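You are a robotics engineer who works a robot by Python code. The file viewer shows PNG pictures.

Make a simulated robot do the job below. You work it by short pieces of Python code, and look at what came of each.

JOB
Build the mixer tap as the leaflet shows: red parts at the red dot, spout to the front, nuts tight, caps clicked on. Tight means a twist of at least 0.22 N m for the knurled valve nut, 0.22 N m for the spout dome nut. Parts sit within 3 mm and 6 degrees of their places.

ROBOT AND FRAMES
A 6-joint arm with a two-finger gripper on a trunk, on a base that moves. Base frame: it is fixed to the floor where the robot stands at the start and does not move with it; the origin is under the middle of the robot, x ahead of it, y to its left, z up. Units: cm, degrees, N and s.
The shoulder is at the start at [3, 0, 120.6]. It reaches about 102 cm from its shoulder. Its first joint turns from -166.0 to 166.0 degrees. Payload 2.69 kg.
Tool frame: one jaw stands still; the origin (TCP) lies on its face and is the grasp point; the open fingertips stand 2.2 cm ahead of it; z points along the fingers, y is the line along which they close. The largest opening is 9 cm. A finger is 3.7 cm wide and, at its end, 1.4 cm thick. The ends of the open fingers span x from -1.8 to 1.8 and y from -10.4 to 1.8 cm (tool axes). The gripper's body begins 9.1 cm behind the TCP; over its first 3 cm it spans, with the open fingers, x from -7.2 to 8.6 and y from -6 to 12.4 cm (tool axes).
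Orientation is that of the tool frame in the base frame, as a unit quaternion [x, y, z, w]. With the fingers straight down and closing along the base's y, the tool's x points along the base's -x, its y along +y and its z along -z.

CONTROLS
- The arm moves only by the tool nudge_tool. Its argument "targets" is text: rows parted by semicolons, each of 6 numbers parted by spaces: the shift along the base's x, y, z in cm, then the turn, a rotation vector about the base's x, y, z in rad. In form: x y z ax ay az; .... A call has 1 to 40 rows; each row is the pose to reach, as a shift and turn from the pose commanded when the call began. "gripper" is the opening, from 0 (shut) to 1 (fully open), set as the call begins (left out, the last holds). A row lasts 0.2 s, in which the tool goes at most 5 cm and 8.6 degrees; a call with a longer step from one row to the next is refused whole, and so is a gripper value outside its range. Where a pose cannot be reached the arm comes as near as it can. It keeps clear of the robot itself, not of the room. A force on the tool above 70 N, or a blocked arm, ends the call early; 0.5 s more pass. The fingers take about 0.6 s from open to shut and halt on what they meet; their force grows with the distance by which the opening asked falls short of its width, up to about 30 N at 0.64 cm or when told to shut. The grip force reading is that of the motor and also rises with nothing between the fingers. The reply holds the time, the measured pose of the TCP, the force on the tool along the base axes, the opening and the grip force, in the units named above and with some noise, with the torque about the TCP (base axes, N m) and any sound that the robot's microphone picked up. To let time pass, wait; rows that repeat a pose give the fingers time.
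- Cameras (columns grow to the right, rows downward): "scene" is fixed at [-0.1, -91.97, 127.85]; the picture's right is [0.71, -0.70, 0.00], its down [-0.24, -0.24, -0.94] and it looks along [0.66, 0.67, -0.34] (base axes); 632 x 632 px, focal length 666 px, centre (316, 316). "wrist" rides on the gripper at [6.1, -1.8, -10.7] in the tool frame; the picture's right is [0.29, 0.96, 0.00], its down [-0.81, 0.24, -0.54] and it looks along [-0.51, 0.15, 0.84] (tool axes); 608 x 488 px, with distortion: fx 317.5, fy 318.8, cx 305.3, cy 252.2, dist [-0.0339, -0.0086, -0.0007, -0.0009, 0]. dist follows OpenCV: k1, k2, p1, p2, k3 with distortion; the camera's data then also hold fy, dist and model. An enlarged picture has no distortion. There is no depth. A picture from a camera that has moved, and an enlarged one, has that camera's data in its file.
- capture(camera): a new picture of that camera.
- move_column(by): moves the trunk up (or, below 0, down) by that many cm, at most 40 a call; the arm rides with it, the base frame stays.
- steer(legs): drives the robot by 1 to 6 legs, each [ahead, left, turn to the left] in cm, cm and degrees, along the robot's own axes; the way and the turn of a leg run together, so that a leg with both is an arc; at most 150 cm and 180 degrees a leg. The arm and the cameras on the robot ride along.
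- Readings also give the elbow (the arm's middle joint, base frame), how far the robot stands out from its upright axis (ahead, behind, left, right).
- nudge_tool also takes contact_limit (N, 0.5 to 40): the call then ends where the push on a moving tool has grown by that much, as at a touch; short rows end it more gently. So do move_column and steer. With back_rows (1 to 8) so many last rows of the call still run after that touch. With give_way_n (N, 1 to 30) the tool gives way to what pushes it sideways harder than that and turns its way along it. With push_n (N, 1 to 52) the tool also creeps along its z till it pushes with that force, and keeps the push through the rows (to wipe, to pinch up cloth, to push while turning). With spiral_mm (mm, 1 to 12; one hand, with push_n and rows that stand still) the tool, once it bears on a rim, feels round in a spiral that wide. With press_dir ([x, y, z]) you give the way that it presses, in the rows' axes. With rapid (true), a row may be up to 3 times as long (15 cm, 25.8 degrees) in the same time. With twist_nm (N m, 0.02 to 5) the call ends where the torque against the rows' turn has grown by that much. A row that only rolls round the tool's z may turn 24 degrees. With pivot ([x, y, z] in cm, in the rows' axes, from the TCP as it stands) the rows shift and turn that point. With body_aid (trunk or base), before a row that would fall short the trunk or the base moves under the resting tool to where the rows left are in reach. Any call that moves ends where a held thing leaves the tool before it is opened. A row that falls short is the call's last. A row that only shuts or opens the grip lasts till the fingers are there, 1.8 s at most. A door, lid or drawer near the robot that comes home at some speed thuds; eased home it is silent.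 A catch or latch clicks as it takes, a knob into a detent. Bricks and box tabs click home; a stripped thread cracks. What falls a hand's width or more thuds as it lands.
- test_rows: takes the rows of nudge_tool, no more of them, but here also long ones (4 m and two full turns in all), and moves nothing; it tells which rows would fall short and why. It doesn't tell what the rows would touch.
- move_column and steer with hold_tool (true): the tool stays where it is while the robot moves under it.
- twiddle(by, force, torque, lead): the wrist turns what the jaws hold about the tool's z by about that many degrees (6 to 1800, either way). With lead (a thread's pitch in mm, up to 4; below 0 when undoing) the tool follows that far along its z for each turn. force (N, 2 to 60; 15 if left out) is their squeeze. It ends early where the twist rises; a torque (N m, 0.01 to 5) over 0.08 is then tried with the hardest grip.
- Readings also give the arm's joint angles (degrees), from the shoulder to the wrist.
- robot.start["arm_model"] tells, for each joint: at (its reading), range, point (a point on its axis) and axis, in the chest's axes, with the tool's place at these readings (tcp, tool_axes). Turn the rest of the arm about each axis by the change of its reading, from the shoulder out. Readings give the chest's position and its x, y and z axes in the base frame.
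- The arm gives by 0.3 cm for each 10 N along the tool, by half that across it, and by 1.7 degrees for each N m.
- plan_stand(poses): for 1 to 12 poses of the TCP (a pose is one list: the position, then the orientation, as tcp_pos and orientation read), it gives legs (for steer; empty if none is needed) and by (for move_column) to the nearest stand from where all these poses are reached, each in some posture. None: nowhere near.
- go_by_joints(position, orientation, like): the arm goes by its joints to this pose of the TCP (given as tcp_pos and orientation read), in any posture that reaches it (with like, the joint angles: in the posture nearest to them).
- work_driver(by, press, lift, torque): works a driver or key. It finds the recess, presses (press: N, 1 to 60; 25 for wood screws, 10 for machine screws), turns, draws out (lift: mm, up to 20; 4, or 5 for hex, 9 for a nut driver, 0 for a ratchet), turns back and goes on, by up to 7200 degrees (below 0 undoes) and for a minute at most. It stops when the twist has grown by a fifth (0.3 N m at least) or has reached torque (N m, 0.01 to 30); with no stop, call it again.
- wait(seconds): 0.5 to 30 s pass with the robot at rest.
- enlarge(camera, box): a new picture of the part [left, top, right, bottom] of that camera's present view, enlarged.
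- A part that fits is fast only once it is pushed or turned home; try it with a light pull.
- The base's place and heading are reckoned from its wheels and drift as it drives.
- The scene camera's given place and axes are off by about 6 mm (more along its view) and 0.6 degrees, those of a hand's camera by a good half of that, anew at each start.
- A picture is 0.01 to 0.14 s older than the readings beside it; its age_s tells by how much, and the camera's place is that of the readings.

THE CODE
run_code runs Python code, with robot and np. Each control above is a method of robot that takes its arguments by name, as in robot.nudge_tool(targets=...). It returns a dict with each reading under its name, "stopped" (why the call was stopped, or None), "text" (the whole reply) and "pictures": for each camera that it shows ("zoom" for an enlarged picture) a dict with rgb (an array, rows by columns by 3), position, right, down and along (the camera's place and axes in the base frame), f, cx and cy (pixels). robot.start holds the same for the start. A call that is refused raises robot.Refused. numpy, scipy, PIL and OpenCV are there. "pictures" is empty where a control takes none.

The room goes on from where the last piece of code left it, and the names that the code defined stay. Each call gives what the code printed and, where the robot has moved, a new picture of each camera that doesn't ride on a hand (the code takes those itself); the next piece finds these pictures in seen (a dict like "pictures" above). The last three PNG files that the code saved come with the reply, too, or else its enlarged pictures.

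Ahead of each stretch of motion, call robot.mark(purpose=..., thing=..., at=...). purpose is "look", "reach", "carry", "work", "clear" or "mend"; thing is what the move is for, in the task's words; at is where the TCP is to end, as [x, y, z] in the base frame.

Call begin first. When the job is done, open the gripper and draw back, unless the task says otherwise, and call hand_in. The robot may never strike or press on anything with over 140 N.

Request:
begin()

```text
The code runs in /workdir/runs/start0.
clock: 0.0
tcp_pos: [35.26, -35.65, 109.7]
orientation: [0.0, 1.0, 0.001, -0.001]
ft_force: [0.1, 0.0, 0.2]
moment: [-0.02, 0.02, -0.01]
opening: 9.0
grasp_force: 0.0
joint angles: [47.8, 21.1, 0.0, 113.3, 0.0, 45.5, -47.8]
elbow: [15.42, -13.35, 156.84]
trunk travel left (down, up): [-27.5, 26.5]
robot x, y, heading: [-0.06, -0.08, 0.2]
stands out: [43.7, 27.0, 27.0, 46.3]
chest position: [0.23, -0.25, 120.58]
chest axes: [[1.0, 0.0, -0.002], [0.0, 1.0, 0.0017], [0.002, -0.0017, 1.0]]
at 0 s; pictures: scene
```

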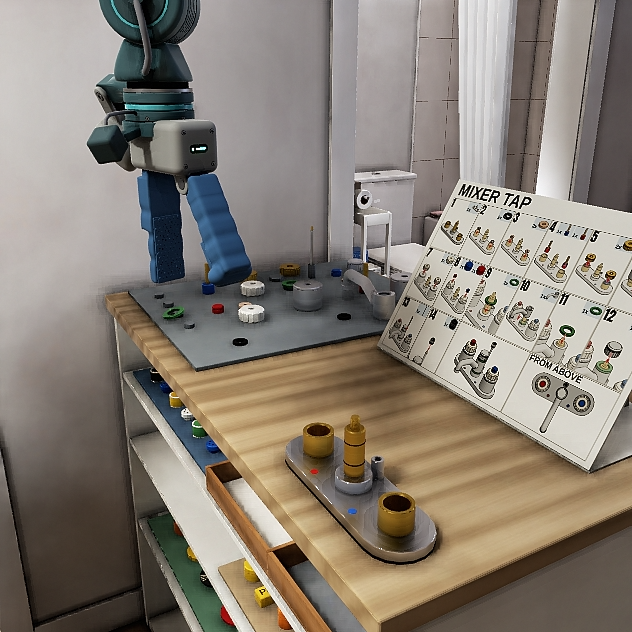

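```python
from PIL import Image
print(robot.start.keys())
print(robot.start['arm_model'])
for k,v in robot.start['pictures'].items():
    print(k,{a:b for a,b in v.items() if a!='rgb'})
def save(p,name):
    Image.fromarray(np.asarray(p['rgb']).astype(np.uint8)).save(name)
r=robot.enlarge(camera='scene',box=[372,170,632,480])
print(r['text']); print(r['pictures']['zoom']['rgb'].shape)
save(r['pictures']['zoom'],'a.png')
r=robot.enlarge(camera='scene',box=[120,200,420,380])
save(r['pictures']['zoom'],'b.png')
r=robot.capture(camera='wrist')
print({a:b for a,b in r['pictures']['wrist'].items() if a!='rgb'})
save(r['pictures']['wrist'],'c.png')
```

```text
dict_keys(['stopped', 'text', 'clock', 'tcp_pos', 'orientation', 'ft_force', 'moment', 'opening', 'grasp_force', 'joint angles', 'elbow', 'trunk travel left (down, up)', 'robot x, y, heading', 'stands out', 'chest position', 'chest axes', 'pictures', 'arm_model'])
{'at': [47.78, 21.09, 0.0, 113.32, 0.01, 45.51, -47.79], 'range': [[-164.0, 164.0], [-84.0, 118.0], [0.0, 0.0], [2.0, 147.0], [-164.0, 164.0], [-115.0, 115.0], [-172.0, 172.0]], 'point': [[2.8, 0.18, -17.24], [2.76, 0.21, 0.07], [5.68, -3.01, 11.44], [14.98, -13.27, 36.54], [22.6, -21.67, 31.01], [34.86, -35.16, 13.24], [34.88, -35.18, 6.24]], 'axis': [[0.002, -0.0017, -1.0], [0.7406, 0.672, 0.0003], [0.0, 0.0, 0.0], [0.7406, 0.672, 0.0003], [0.4813, -0.5302, -0.698], [0.7407, 0.6719, 0.0004], [0.0029, -0.0025, -1.0]], 'slides': [False, False, False, False, False, False, False], 'tcp': [34.92, -35.22, -10.56], 'tool_axes': [[-1.0, -0.0001, -0.0029], [-0.0001, 1.0, -0.0025], [0.0029, -0.0025, -1.0]]}
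scene {'position': array([-1.0000e-01, -9.1970e+01,  1.2785e+02]), 'right': array([ 0.7103, -0.7039,  0.    ]), 'down': array([-0.2409, -0.243 , -0.9396]), 'along': array([ 0.6614,  0.6674, -0.3422]), 'f': 666.3, 'cx': 316.0, 'cy': 316.0, 'age_s': 0.075}
wrist {'position': array([ 29.23, -37.62, 120.34]), 'right': array([-2.876e-01,  9.578e-01, -1.000e-04]), 'down': array([0.8088, 0.2429, 0.5356]), 'along': array([ 0.513 ,  0.1539, -0.8446]), 'f': 317.5, 'cx': 305.3, 'cy': 252.2, 'fy': 318.8, 'dist': array([-0.0339, -0.0086, -0.0007, -0.0009,  0.    ]), 'model': 'radial', 'age_s': 0.016}
2.04 times; it has an f, cx and cy of its own
(632, 632, 3)
{'position': array([ 29.23, -37.62, 120.34]), 'right': array([-2.876e-01,  9.578e-01, -1.000e-04]), 'down': array([0.8088, 0.2429, 0.5356]), 'along': array([ 0.513 ,  0.1539, -0.8446]), 'f': 317.5, 'cx': 305.3, 'cy': 252.2, 'fy': 318.8, 'dist': array([-0.0339, -0.0086, -0.0007, -0.0009,  0.    ]), 'model': 'radial', 'age_s': 0.016}
at 0 s; pictures: a.png, b.png, c.png
```

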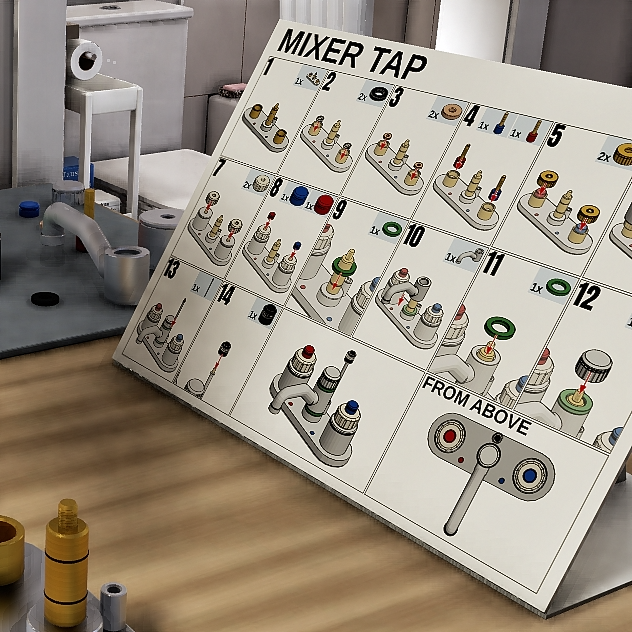

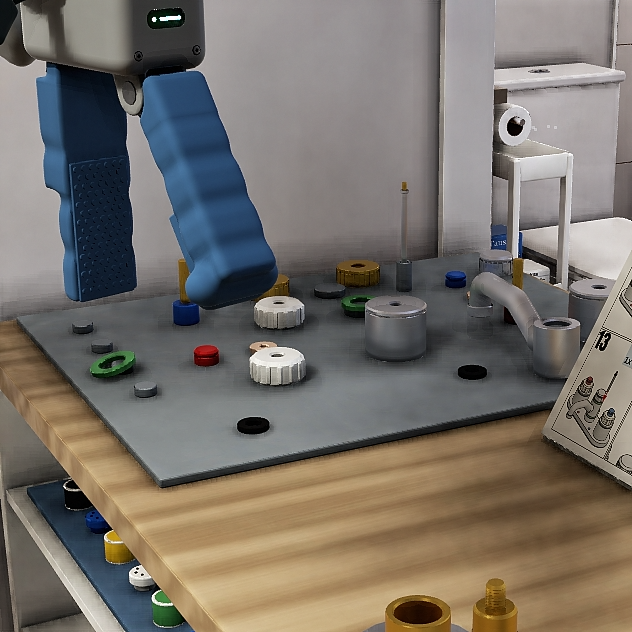

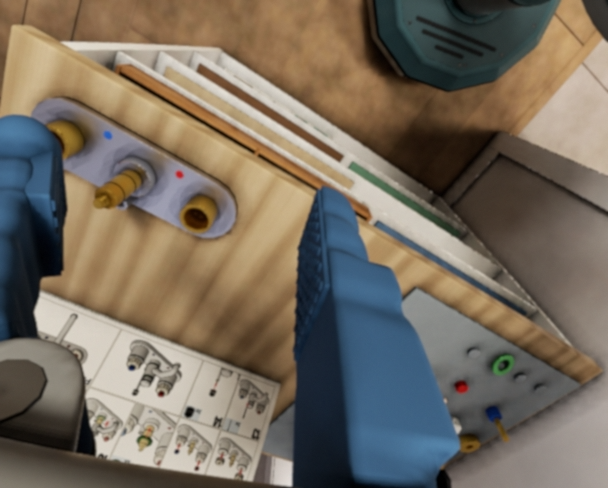

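```python
for n,b in zip('abc',[[435,185,540,290],[527,205,632,310],[400,240,505,345]]):
    r=robot.enlarge(camera='scene',box=b)
    save(r['pictures']['zoom'],n+'.png')
```

```text
at 0 s; pictures: a.png, b.png, c.png
```

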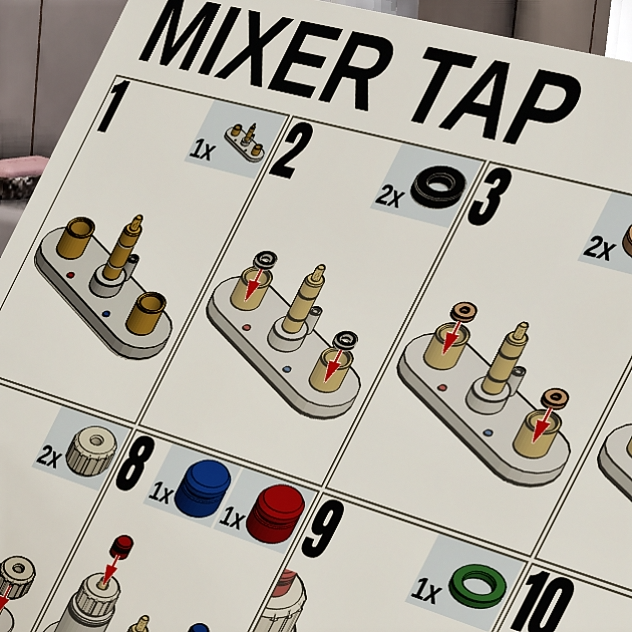

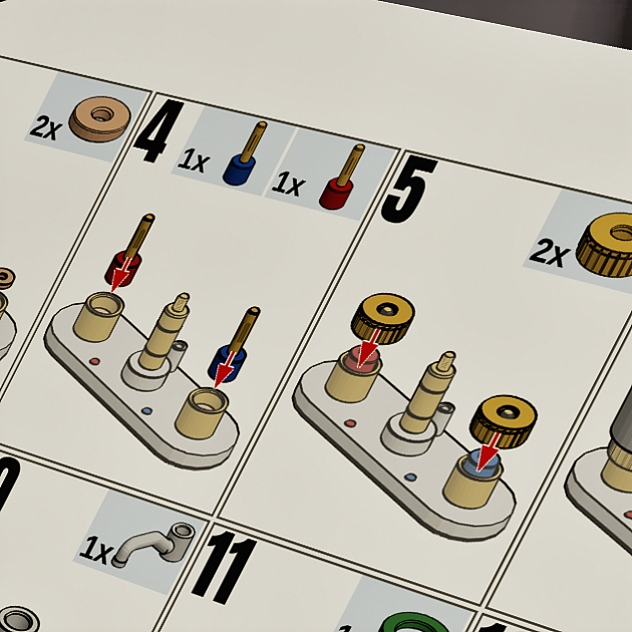

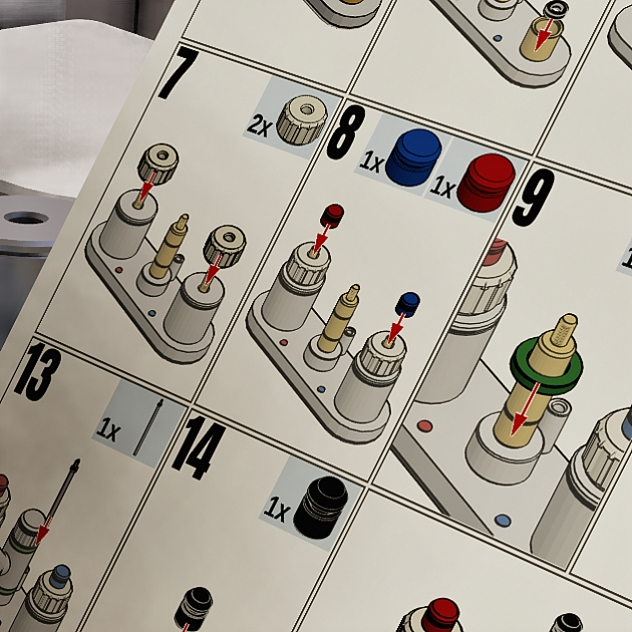

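```python
for n,b in zip('abc',[[527,285,632,390],[375,290,480,395],[440,330,610,470]]):
    r=robot.enlarge(camera='scene',box=b)
    save(r['pictures']['zoom'],n+'.png')
```

```text
at 0 s; pictures: a.png, b.png, c.png
```

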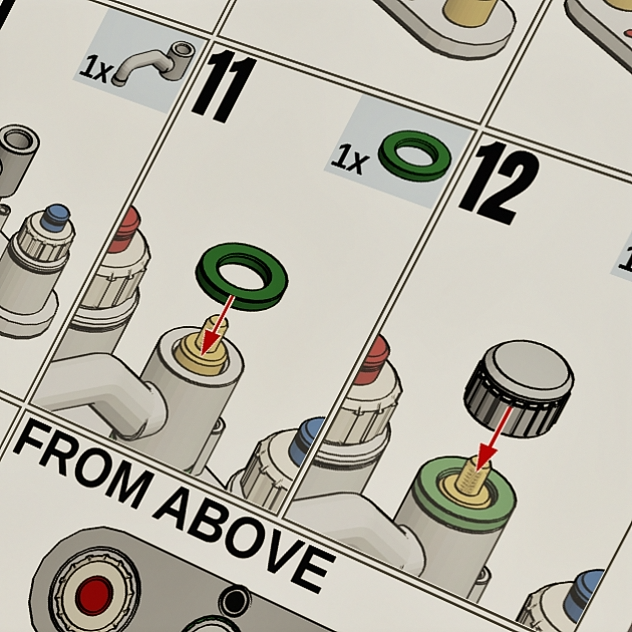

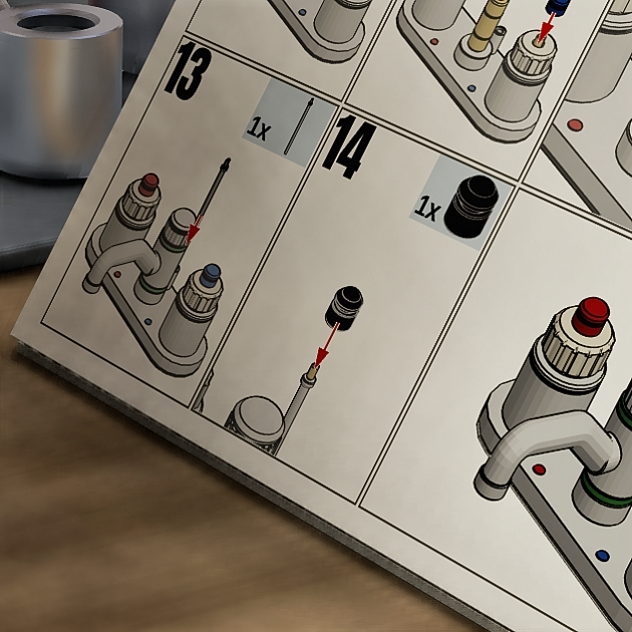

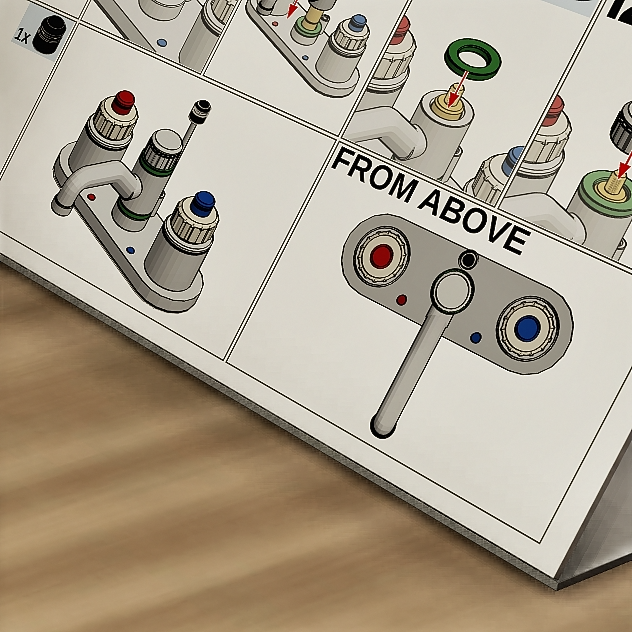

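```python
for n,b in zip('abc',[[140,240,280,380],[270,215,410,355],[275,400,445,570]]):
    r=robot.enlarge(camera='scene',box=b)
    save(r['pictures']['zoom'],n+'.png')
```

```text
at 0 s; pictures: a.png, b.png, c.png
```

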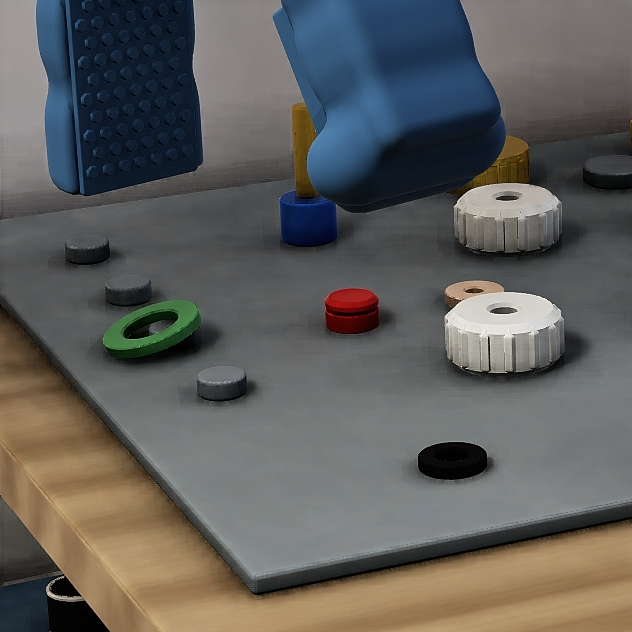

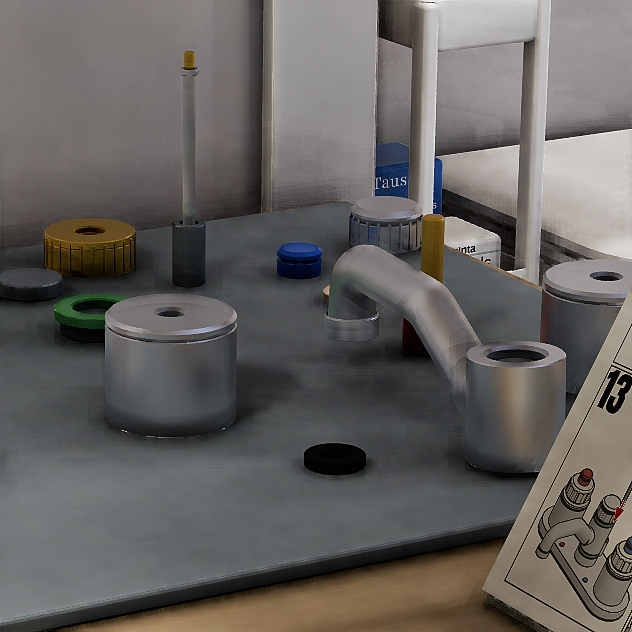

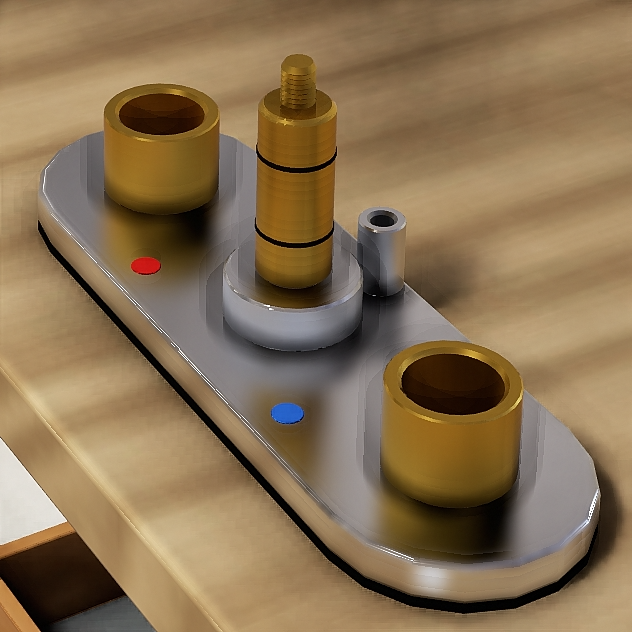

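```python
import cv2
from scipy.spatial.transform import Rotation as Rot
from scipy.optimize import least_squares
np.set_printoptions(precision=3,suppress=True,linewidth=160)
def ray(c,u,v):
    if c.get('dist') is not None:
        K=np.array([[c['f'],0,c['cx']],[0,c.get('fy',c['f']),c['cy']],[0,0,1]])
        x,y=cv2.undistortPoints(np.array([[[u,v]]],float),K,np.array(c['dist']))[0,0]
    else:
        x=(u-c['cx'])/c['f']; y=(v-c['cy'])/c.get('fy',c['f'])
    d=np.array(c['right'])*x+np.array(c['down'])*y+np.array(c['along'])
    return np.array(c['position'],float),d/np.linalg.norm(d)
def proj(c,P):
    P=np.atleast_2d(P)-np.array(c['position'])
    z=P@np.array(c['along']); x=P@np.array(c['right'])/z; y=P@np.array(c['down'])/z
    if c.get('dist') is not None:
        k1,k2,p1,p2,k3=c['dist']; r2=x*x+y*y; f=1+k1*r2+k2*r2*r2+k3*r2**3
        x,y=x*f+2*p1*x*y+p2*(r2+2*x*x), y*f+p1*(r2+2*y*y)+2*p2*x*y
    return np.stack([c['f']*x+c['cx'],c.get('fy',c['f'])*y+c['cy']],-1).squeeze()
def onz(c,u,v,z):
    o,d=ray(c,u,v); return o+d*(z-o[2])/d[2]
def tri(obs):
    A=np.zeros((3,3));b=np.zeros(3);rs=[ray(*o) for o in obs]
    for o,d in rs:
        M=np.eye(3)-np.outer(d,d);A+=M;b+=M@o
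    P=np.linalg.solve(A,b)
    return P,[float(np.linalg.norm(np.cross(P-o,d))) for o,d in rs]
S0=robot.start['pictures']['scene']; W0=robot.capture(camera='wrist')['pictures']['wrist']
print('red',tri([(S0,314.3,471.5),(W0,179.5,174.5)]))
print('blue',tri([(S0,352.2,511),(W0,108,135)]))
print('potR',tri([(S0,318.5,429),(W0,198,214)]))
print('redcap',tri([(S0,218,306),(W0,461,387)]))
print('green',tri([(S0,173.7,313),(W0,503,365)]))
print('matcorner',tri([(S0,196.5,368),(W0,416,288)]))
print('tablecorner',tri([(S0,381,624),(W0,14,26)]))
print('tablecorner2',tri([(S0,107,294),(W0,603,372)]))
r=robot.enlarge(camera='scene',box=[70,70,290,290]); save(r['pictures']['zoom'],'a.png')
r=robot.enlarge(camera='wrist',box=[400,280,608,488]); save(r['pictures']['zoom'],'b.png');print({a:b for a,b in r['pictures']['zoom'].items() if a!='rgb'},r['text'],r['pictures']['zoom']['rgb'].shape)
r=robot.enlarge(camera='wrist',box=[20,60,260,300]); save(r['pictures']['zoom'],'c.png')
```

```text
red (array([ 43.844, -47.417,  87.013]), [0.0466580180672295, 0.046658018067217095])
blue (array([ 41.716, -54.961,  86.923]), [0.05684243062110158, 0.05684243062109436])
potR (array([ 46.931, -44.538,  89.623]), [0.33044108304237885, 0.3304410830423916])
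redcap (array([66.633,  0.55 , 88.592]), [0.20854494130197537, 0.20854494130195275])
green (array([60.348,  4.956, 87.843]), [0.013116287766552034, 0.01311628776655079])
matcorner (array([ 50.741, -15.523,  86.845]), [0.000764120522239476, 0.0007641205222348542])
tablecorner (array([ 34.231, -65.106,  84.944]), [0.09591982281039269, 0.0959198228103719])
tablecorner2 (array([58.065, 25.017, 87.272]), [0.11461059327082421, 0.11461059327082528])
{'position': array([ 29.23, -37.62, 120.34]), 'right': array([-0.288,  0.958, -0.   ]), 'down': array([0.809, 0.243, 0.536]), 'along': array([ 0.513,  0.154, -0.845]), 'f': 669.9, 'cx': -123.2, 'cy': -58.8, 'age_s': 0.016} 2.11 times; it has an f, cx and cy of its own (486, 608, 3)
at 0 s; pictures: a.png, b.png, c.png
```

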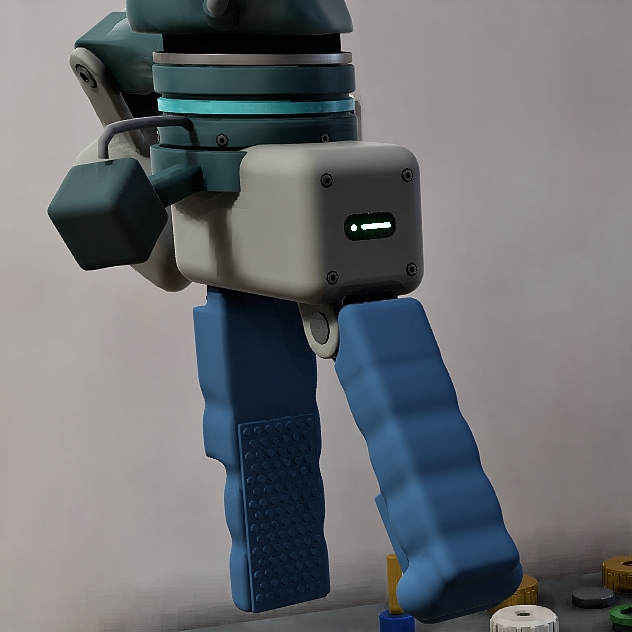

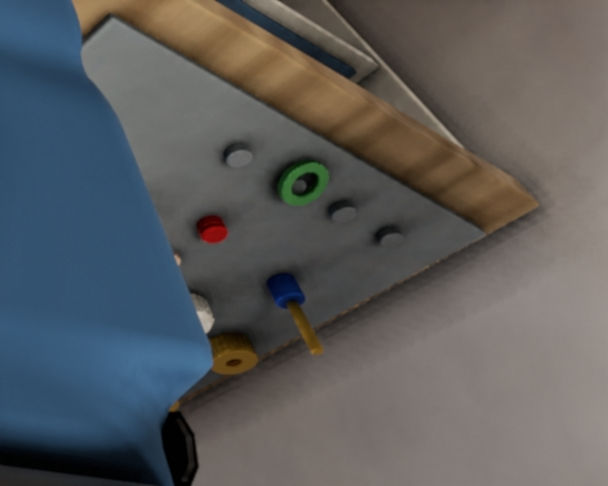

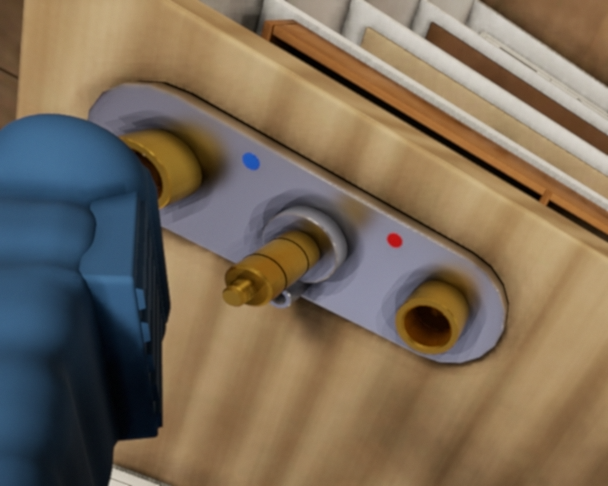

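```python
def A_(u,v): return (140+u/4.514,240+v/4.514)
def B_(u,v): return (270+u/4.514,215+v/4.514)
th=np.radians(-14.8); U=np.array([np.cos(th),np.sin(th),0]); V=np.array([-np.sin(th),np.cos(th),0])
zm=86.9
L={'seal1':(A_(452,457),0.4),'handle1':(A_(504,310),2),'handle2':(A_(508,198),2),'disc1':(A_(474,290),0.5),'redcap':(A_(351,298),1.3),'green1':(A_(152,325),0.8),
'bluecart':(A_(308,237),0),'nut1':(A_(485,150),1.8),'shroud1':(B_(171,314),4.3),'seal2':(B_(335,455),0.4),'spouthub':(B_(517,455),0),'shroud2':(B_(605,277),4.3),
'redcart':(B_(425,348),0),'disc2':(B_(340,292),0.5),'bluecap':(B_(299,250),1.3),'dome':(B_(386,208),2),'rod':(B_(189,280),0),'nut2':(B_(90,230),1.8),'green2':(B_(95,305),1),'matfar':(B_(340,203),0),
'matnearL':((128,291),0),'leafL':((378,347),-0.8),'leafR':((589,471),-1.2)}
for k,(p,h) in L.items():
    P=onz(S0,*p,zm+h); print(k,P,'u,v',round(P@U,1),round(P@V,1))
print(tri([(S0,378,347),(W0,281,383)]))
```

```text
seal1 [ 61.23  -12.721  87.3  ] u,v 62.4 3.3
handle1 [69.785 -5.349 88.9  ] u,v 68.8 12.7
handle2 [79.322  5.924 88.9  ] u,v 75.2 26.0
disc1 [73.188  0.786 87.4  ] u,v 70.6 19.5
redcap [67.604  1.659 88.2  ] u,v 64.9 18.9
green1 [60.875  5.76  87.7  ] u,v 57.4 21.1
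bluecart [73.437 12.678 86.9  ] u,v 67.8 31.0
nut1 [83.756 12.947 88.7  ] u,v 77.7 33.9
shroud1 [81.614 -7.386 91.2  ] u,v 80.8 13.7
seal2 [ 81.916 -16.345  87.3  ] u,v 83.4 5.1
spouthub [ 87.872 -20.7    86.9  ] u,v 90.2 2.4
shroud2 [ 98.412 -16.59   91.2  ] u,v 99.4 9.1
redcart [95.658 -8.972 86.9  ] u,v 94.8 15.8
disc2 [98.009 -1.662 87.4  ] u,v 95.2 23.4
bluecap [99.708  2.585 88.2  ] u,v 95.7 28.0
dome [106.323   3.023  88.9  ] u,v 102.0 30.1
rod [95.571  5.824 86.9  ] u,v 90.9 30.0
nut2 [93.833 10.823 88.7  ] u,v 88.0 34.4
green2 [87.487  3.615 87.9  ] u,v 83.7 25.8
matfar [110.823  10.231  86.9  ] u,v 104.5 38.2
matnearL [62.606 24.782 86.9  ] u,v 54.2 40.0
leafL [ 77.391 -28.077  86.1  ] u,v 82.0 -7.4
leafR [ 67.276 -67.732  85.7  ] u,v 82.3 -48.3
(array([ 77.86 , -27.573,  85.668]), [0.163927218164427, 0.16392721816443237])
at 0 s; pictures: none, as the robot has not moved
```

```python
r=robot.enlarge(camera='wrist',box=[340,0,608,268]); Z=r['pictures']['zoom']; save(Z,'a.png')
for p in [(222,48),(443,197),(501,131),(608,172),(470,88),(400,73),(372,30)]:
    P=onz(W0,*p,0); print(p,P,round(P@U,1),round(P@V,1))
def quat(yaw,tilt=None):
    R=Rot.from_euler('z',yaw,degrees=True)*Rot.from_quat([0,1,0,0])
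    return R.as_quat()
q=list(quat(-15))
poses=[[104,3.5,89]+q,[97,-14.5,91]+q,[43,-57,89]+q,[60.5,7,89]+q,[43,-57,105]+q,[104,3.5,100]+q]
print(robot.plan_stand(poses=poses))
```

```text
(222, 48) [ 35.547 -63.805   0.   ] 50.7 -52.6
(443, 197) [60.791 30.455  0.   ] 51.0 45.0
(501, 131) [31.245 38.245  0.   ] 20.4 45.0
(608, 172) [30.662 90.541  0.   ] 6.5 95.4
(470, 88) [22.262 19.484  0.   ] 16.5 24.5
(400, 73) [25.491 -5.625  0.   ] 26.1 1.1
(372, 30) [ 17.037 -19.252   0.   ] 21.4 -14.3
{'stopped': None, 'text': 'legs: None\nby: None', 'legs': None, 'by': None, 'pictures': {}}
at 0 s; pictures: scene, a.png
```

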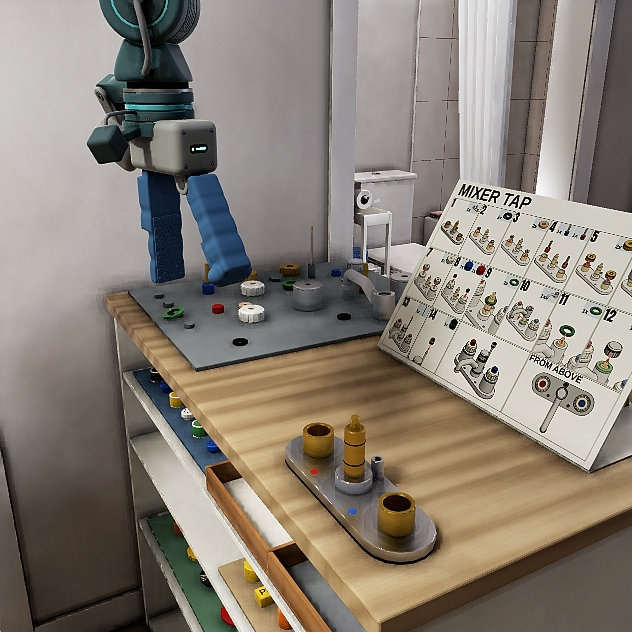

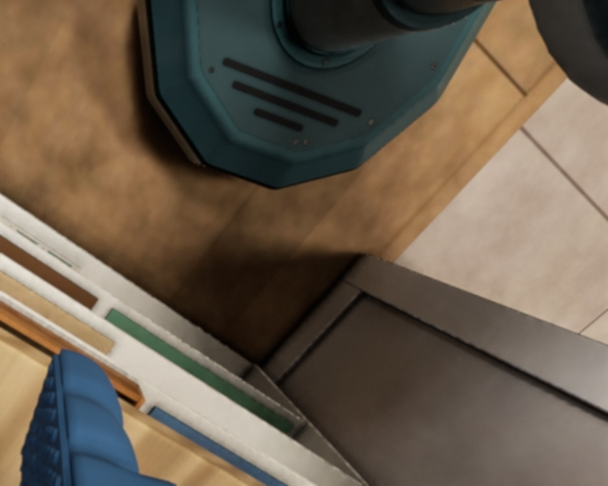

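```python
for far in [[104,3.5,89],[101,1,89],[98,0,89],[95,0,89],[90,0,89],[85,0,89]]:
    a=robot.plan_stand(poses=[far+q])
    b=robot.plan_stand(poses=[far+q,[43,-57,89]+q,[43,-57,102]+q,[60.5,7,89]+q])
    print(far,a['text'].replace('\n',' '),'|',b['text'].replace('\n',' '))
for d in [74,76,78,79,80,81,82]:
    r=robot.test_rows(targets=f"{d-35.26} 35.65 {89-109.7} 0 0 -0.26")
    print(d,r['text'])
```

```text
[104, 3.5, 89] legs: None by: None | legs: None by: None
[101, 1, 89] legs: None by: None | legs: None by: None
[98, 0, 89] legs: [[22.5, 0.0, 0.0]] by: 0.0 | legs: [[22.5, 0.0, 0.0]] by: 0.0
[95, 0, 89] legs: [[22.5, 0.0, 0.0]] by: 0.0 | legs: [[22.5, 0.0, 0.0]] by: 0.0
[90, 0, 89] legs: [[22.5, 0.0, 0.0]] by: 0.0 | legs: [[22.5, 0.0, 0.0]] by: 0.0
[85, 0, 89] legs: [[22.5, 0.0, 0.0]] by: 0.0 | legs: [[22.5, 0.0, 0.0]] by: 0.0
74 every row is in reach
76 every row is in reach
78 every row is in reach
79 every row is in reach
80 every row is in reach
81 every row is in reach
82 would fall short: row 1 (row 1: the arm is stretched; short by 1.1 cm and 0.0 degrees; no clear posture reaches the last pose from here; it does with the base 10.0 cm ahead and 0.0 to the left; it does with the tool turned by [15.0, -26.0, 0.0] degrees about the base axes; with body_aid the robot looks for a place from which the rows are in reach)
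at 0 s; pictures: scene
```

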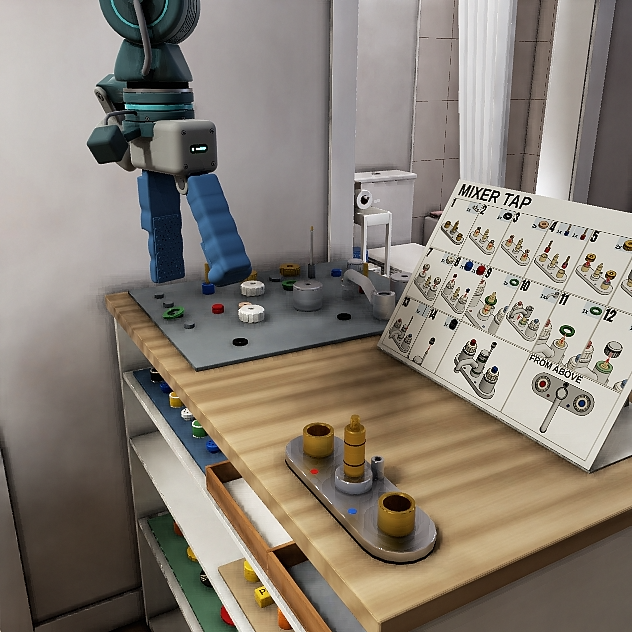

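```python
robot.mark(purpose='reach',thing='parts on the mat (stand at the table)',at=[58.5,-32.7,109.7])
r=robot.steer(legs=[[23.2,3.0,0]])
print(r['text'])
LOG=[]
def cap(name=None):
    r=robot.capture(camera='wrist'); p=r['pictures']['wrist']
    if name: save(p,name)
    return p
print(r.keys(), r['pictures'].keys())
W1=cap('a.png')
last=r
```

```text
clock: 2.1
tcp_pos: [58.41, -32.59, 109.47]
orientation: [-0.001, 1.0, 0.001, -0.001]
ft_force: [-0.4, 0.1, 1.0]
moment: [-0.01, 0.01, -0.02]
opening: 9.0
grasp_force: 0.0
joint angles: [47.8, 21.2, 0.0, 113.2, 0.0, 45.6, -47.8]
elbow: [38.31, -10.49, 156.83]
trunk travel left (down, up): [-27.5, 26.5]
robot x, y, heading: [22.83, 2.97, 0.1]
stands out: [43.8, 27.0, 27.0, 46.3]
chest position: [23.37, 2.78, 120.45]
chest axes: [[1.0, 0.0012, -0.0023], [-0.0012, 1.0, 0.0017], [0.0023, -0.0017, 1.0]]
dict_keys(['stopped', 'text', 'clock', 'tcp_pos', 'orientation', 'ft_force', 'moment', 'opening', 'grasp_force', 'joint angles', 'elbow', 'trunk travel left (down, up)', 'robot x, y, heading', 'stands out', 'chest position', 'chest axes', 'pictures']) dict_keys([])
at 2 s; pictures: scene, a.png
```

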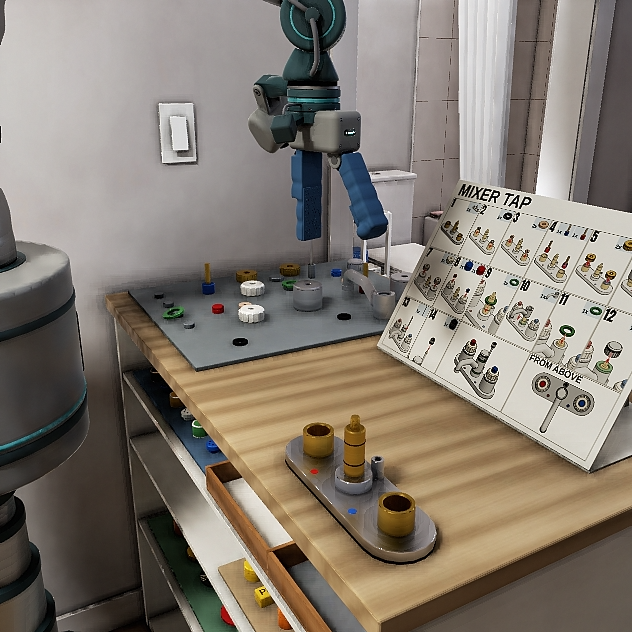

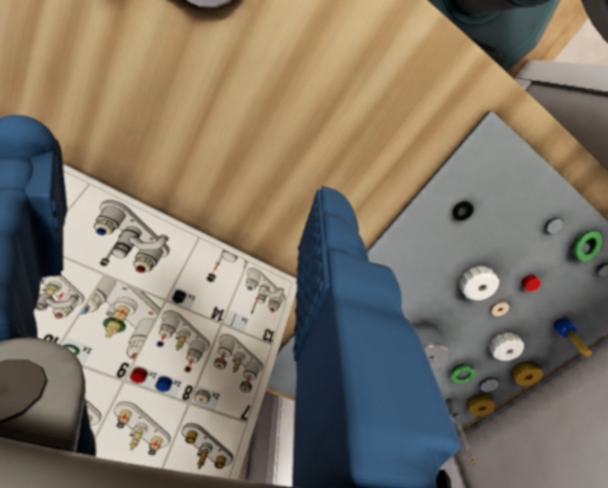

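```python
def zoom(camera,box,name=None):
    r=robot.enlarge(camera=camera,box=[float(b) for b in box]); p=r['pictures']['zoom']
    if name: save(p,name)
    return p
Za=zoom('scene',[190,235,300,345],'a.png')
Zb=zoom('scene',[310,235,420,345],'b.png')
Zc=zoom('wrist',[400,190,608,450],'c.png')
S1=seen['scene']
print({a:b for a,b in Zc.items() if a!='rgb'},Zc['rgb'].shape)
o,d=ray(S0,178,130); t=(44-o@V)/(d@V); P=o+t*d; print('switch',P,P@U)
```

```text
{'position': array([ 52.29, -34.68, 120.32]), 'right': array([-0.289,  0.957,  0.004]), 'down': array([0.81 , 0.242, 0.534]), 'along': array([ 0.51 ,  0.158, -0.846]), 'f': 556.0, 'cx': 1.1, 'cy': 113.3, 'age_s': 0.046} (486, 608, 3)
switch [ 77.185  25.117 117.23 ] 68.20856436292443
at 2 s; pictures: a.png, b.png, c.png
```

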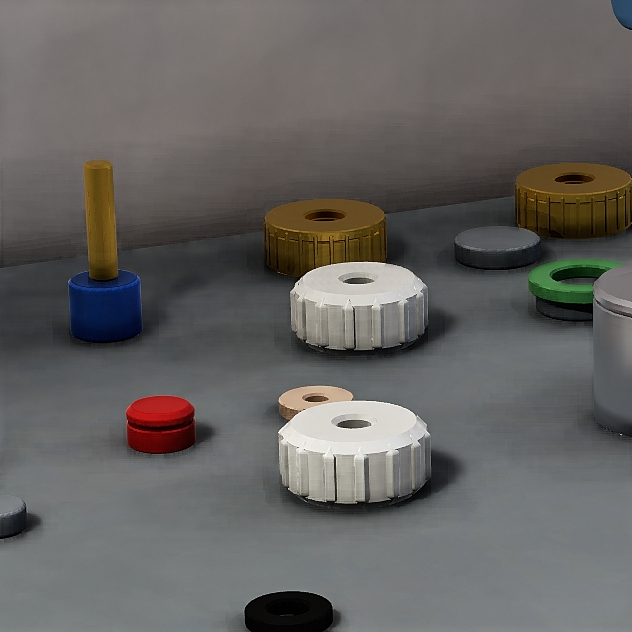

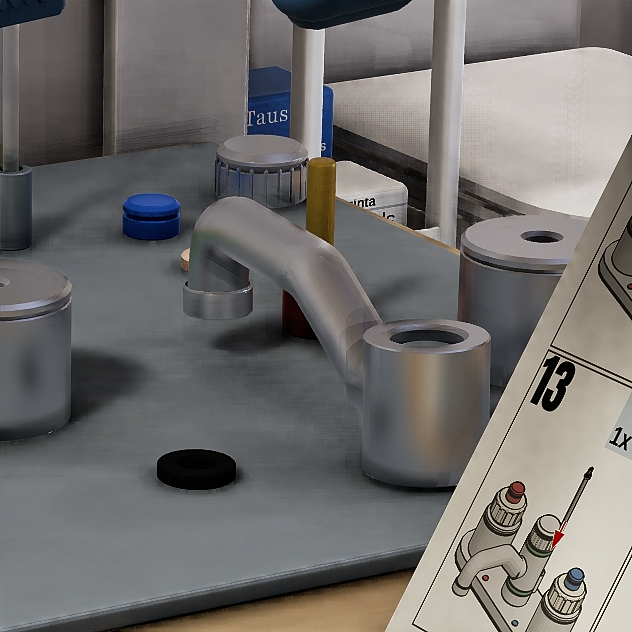

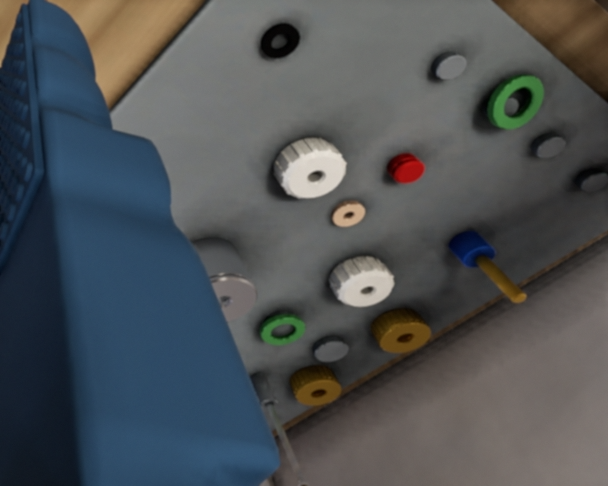

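```python
T=[];Q=[]
for i in range(12):
    r=robot.capture(camera='wrist'); p=r['pictures']['wrist']
    if i==0: print(r.keys(), r['text'])
    print(r.get('tcp_pos'),r.get('orientation'),p['position'],repr(p['right'].tolist()),p['along'].tolist())
```

```text
dict_keys(['stopped', 'text', 'taken', 'pictures']) taken
None None [ 52.29 -34.68 120.32] [-0.2891, 0.9573, 0.0045] [0.5102, 0.1581, -0.8455]
None None [ 52.29 -34.68 120.32] [-0.2891, 0.9573, 0.0045] [0.5102, 0.1581, -0.8455]
None None [ 52.29 -34.68 120.32] [-0.2891, 0.9573, 0.0045] [0.5102, 0.1581, -0.8455]
None None [ 52.29 -34.68 120.32] [-0.2891, 0.9573, 0.0045] [0.5102, 0.1581, -0.8455]
None None [ 52.29 -34.68 120.32] [-0.2891, 0.9573, 0.0045] [0.5102, 0.1581, -0.8455]
None None [ 52.29 -34.68 120.32] [-0.2891, 0.9573, 0.0045] [0.5102, 0.1581, -0.8455]
None None [ 52.29 -34.68 120.32] [-0.2891, 0.9573, 0.0045] [0.5102, 0.1581, -0.8455]
None None [ 52.29 -34.68 120.32] [-0.2891, 0.9573, 0.0045] [0.5102, 0.1581, -0.8455]
None None [ 52.29 -34.68 120.32] [-0.2891, 0.9573, 0.0045] [0.5102, 0.1581, -0.8455]
None None [ 52.29 -34.68 120.32] [-0.2891, 0.9573, 0.0045] [0.5102, 0.1581, -0.8455]
None None [ 52.29 -34.68 120.32] [-0.2891, 0.9573, 0.0045] [0.5102, 0.1581, -0.8455]
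None None [ 52.29 -34.68 120.32] [-0.2891, 0.9573, 0.0045] [0.5102, 0.1581, -0.8455]
at 2 s; pictures: none, as the robot has not moved
```

```python
Ps,e=tri([(S1,*A_(452,457)),(Zc,280,40)]); print(Ps,e)
R0=Rot.from_quat([0,1,0,0])
def Ryaw(y): return Rot.from_euler('z',y,degrees=True)*R0
class St: pass
st=St(); st.p=np.array([58.40,-32.62,109.6]); st.R=Rot.from_quat([-0.0005,1,0.001,-0.001]); st.last=last; st.hist=[]
def fmt(rows): return '; '.join(' '.join(f'{x:.4f}' for x in r) for r in rows)
def plan(way,R1=None,vmax=4.0,blend=3.0,amax=1.6,rmax=7.5,nmin=2,rot_span=(0,1),p0=None,Rs=None):
    """rows along the polyline with rounded corners and a smooth speed profile"""
    p0=st.p if p0 is None else p0; Rs=st.R if Rs is None else Rs
    pts=[np.array(p0,float)]+[np.array(w,float) for w in way]
    path=[pts[0]]
    for i in range(1,len(pts)-1):
        a,b,c=pts[i-1],pts[i],pts[i+1]
        la,lc=np.linalg.norm(b-a),np.linalg.norm(c-b)
        bl=blend[i-1] if hasattr(blend,'__len__') else blend
        s=b+(a-b)/la*min(bl,la*(1 if i==1 else .5)); e=b+(c-b)/lc*min(bl,lc*(1 if i==len(pts)-2 else .5))
        for t in np.linspace(0,1,15): path.append((1-t)**2*s+2*t*(1-t)*b+t*t*e)
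    path.append(pts[-1]); path=np.array(path)
    s=np.r_[0,np.cumsum(np.linalg.norm(np.diff(path,axis=0),axis=1))]; Ltot=s[-1]
    rv=np.zeros(3) if R1 is None else (R1*Rs.inv()).as_rotvec()
    ang=np.degrees(np.linalg.norm(rv))
    for n in range(nmin,41):
        k=np.arange(n)+0.5; na=max(1,min(vmax/amax,n/2))
        w=np.minimum(1,np.minimum(k,n-k)/na); f=np.cumsum(w)/w.sum()
        g=np.clip((f-rot_span[0])/(rot_span[1]-rot_span[0]),0,1)
        df=np.diff(np.r_[0,f])*Ltot
        if df.max()<=vmax and np.abs(np.diff(np.r_[0,df,0])).max()<=amax*1.05 and (np.diff(np.r_[0,g])*ang).max()<=rmax: break
    else: raise Exception('too long')
    return [np.r_[[np.interp(fi*Ltot,s,path[:,j]) for j in range(3)]-pts[0],rv*gi] for fi,gi in zip(f,g)]
def show(r):
    keys=['clock','tcp_pos','orientation','ft_force','moment','opening','grasp_force']
    print(' '.join(f'{k}={r.get(k)}' for k in keys),'| stopped:',r['stopped'])
    known=('clock','tcp_pos','orientation','ft_force','moment','opening','grasp_force','joint angles','elbow','trunk travel','robot x, y','stands out','chest')
    for l in r['text'].split('\n'):
        if not l.startswith(known): print('   >',l)
def run(rows,quiet=False,**kw):
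    r=robot.nudge_tool(targets=fmt(rows),**kw); st.last=r
    if r['stopped'] is None and not any(k in kw for k in ('push_n','give_way_n')):
        st.p=st.p+np.array(rows[-1][:3]); st.R=Rot.from_rotvec(rows[-1][3:])*st.R
    else:
        st.p=np.array(r['tcp_pos'],float)
        if r['stopped'] is None: st.R=Rot.from_rotvec(rows[-1][3:])*st.R
        elif np.linalg.norm(rows[-1][3:])>1e-3: st.R=Rot.from_quat(r['orientation'])
    st.hist.append((st.p.copy(),st.R,r))
    if not quiet: show(r); print('   cmd',st.p)
    return r
def go(way,R1=None,grip=None,hold=0,pk={},**kw):
    rows=plan(way,R1,**pk); rows+= [rows[-1]]*hold
    if grip is not None: kw['gripper']=grip/9.0
    return run(rows,**kw)
def ydir(yaw): return np.array([-np.sin(np.radians(yaw)),np.cos(np.radians(yaw)),0])
tgt=Ps+ydir(45)*1.4; tgt[2]=97
robot.mark(purpose='reach',thing='first black seal',at=[float(tgt[0]),float(tgt[1]),89.0])
r=go([tgt+[0,0,7],tgt],Ryaw(45),grip=3.0,pk=dict(blend=7))
print(r['joint angles'],r['pictures'].keys())
W2=cap('a.png'); print(W2['position'],W2['right'],W2['along'])
```

```text
[ 61.588 -12.502  87.097] [0.15433647358908587, 0.15433647358909874]
clock=5.2 tcp_pos=[60.6, -11.37, 97.27] orientation=[-0.383, 0.924, 0.001, 0.002] ft_force=[0.2, -0.5, 0.0] moment=[0.0, 0.02, -0.01] opening=2.99 grasp_force=0.1 | stopped: None
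   > joints allow a turn about the tool's z of: [240.0, -100.0]
   cmd [ 60.598 -11.512  97.   ]
[22.7, 25.9, 0.0, 135.2, 0.8, 18.7, -68.4] dict_keys([])
[ 57.59 -17.24 108.03] [-0.88   0.474 -0.002] [ 0.257  0.474 -0.842]
at 5 s; pictures: scene, a.png
```

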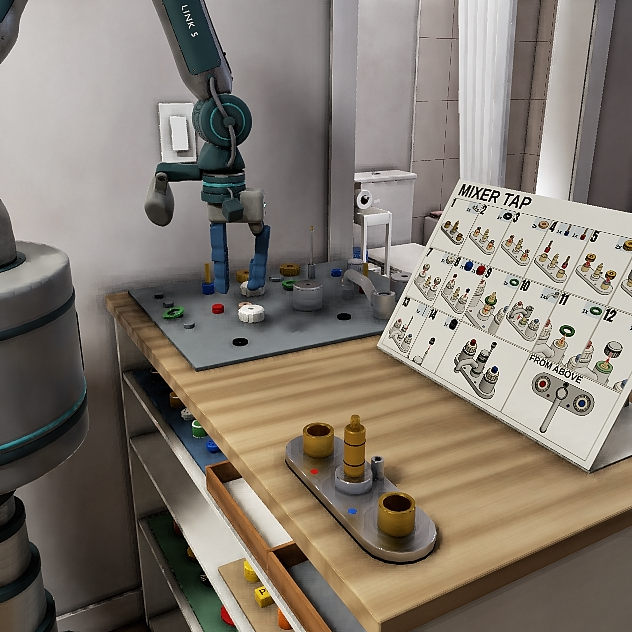

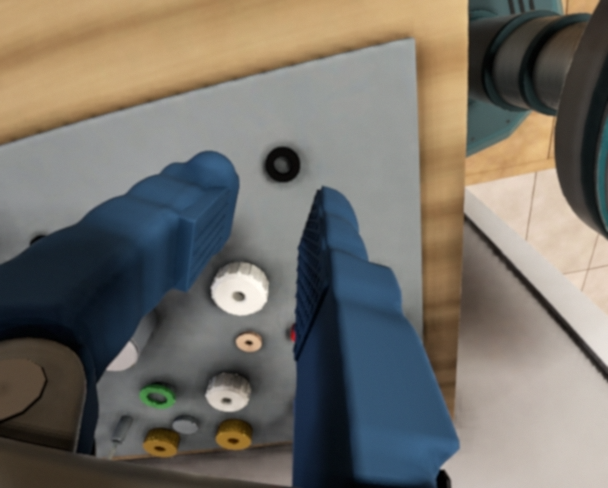

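```python
Z2s=zoom('scene',[185,200,295,310],'a.png')
Z2w=zoom('wrist',[170,120,370,280],'b.png')
Z2m=zoom('wrist',[90,240,340,470],'c.png')
for z in (Z2s,Z2w,Z2m): print(z['f'],z['cx'],z['cy'])
def tp(P,p=None,R=None):
    return (st.p if p is None else np.array(p))+(st.R if R is None else R).apply(P)
for P in ([1.85,0,2.2],[-1.85,0,2.2],[0,0,0],[1.85,-3,2.2],[-1.85,-3,2.2]):
    print(P,proj(Z2s,tp(P)),proj(Z2w,tp(P)))
```

```text
3828.3 752.7 666.5
955.0 411.6 401.5
645.9 496.1 24.8
[1.85, 0, 2.2] [251.869 574.445] [455.015 179.595]
[-1.85, 0, 2.2] [268.758 532.097] [384.622 389.645]
[0, 0, 0] [256.903 476.302] [418.113 364.19 ]
[1.85, -3, 2.2] [362.876 574.599] [248.835 119.293]
[-1.85, -3, 2.2] [376.156 532.24 ] [202.368 343.36 ]
at 5 s; pictures: a.png, b.png, c.png
```

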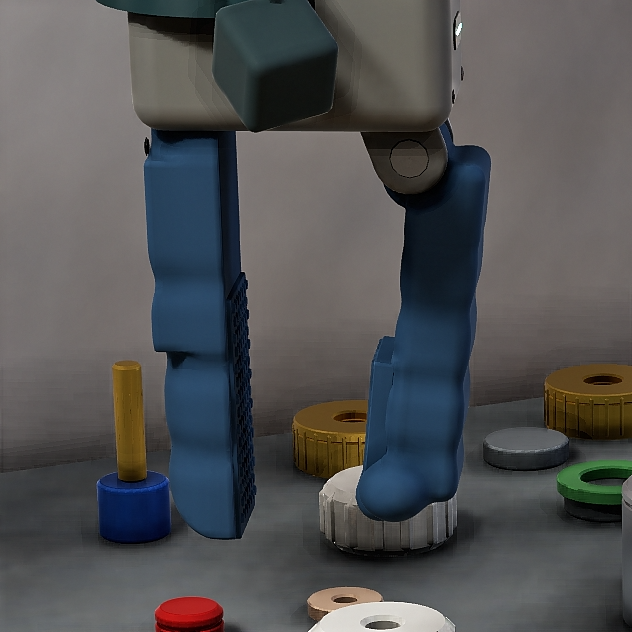

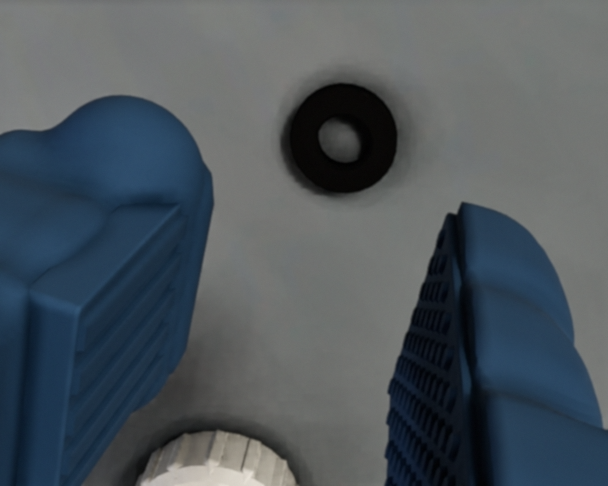

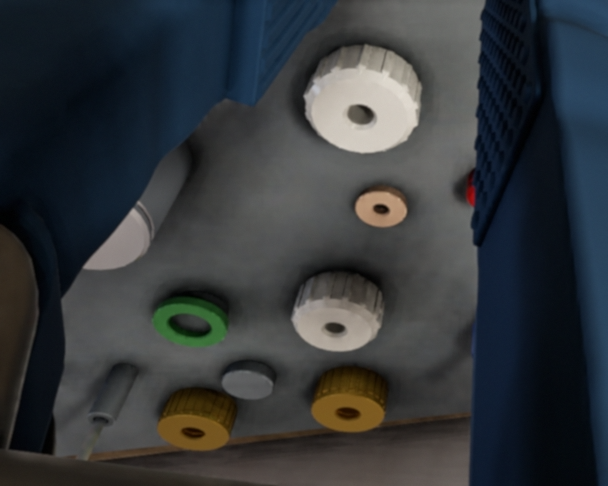

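```python
Z2t=zoom('scene',[208,250,273,315],'a.png')
Z2u=zoom('wrist',[160,140,270,228],'b.png')
Z2v=zoom('wrist',[280,170,390,258],'c.png')
for z in (Z2t,Z2u,Z2v): print(z['f'],z['cx'],z['cy'])
```

```text
6478.7 1050.1 641.7
1731.0 800.3 616.7
1746.7 139.3 453.3
at 5 s; pictures: a.png, b.png, c.png
```

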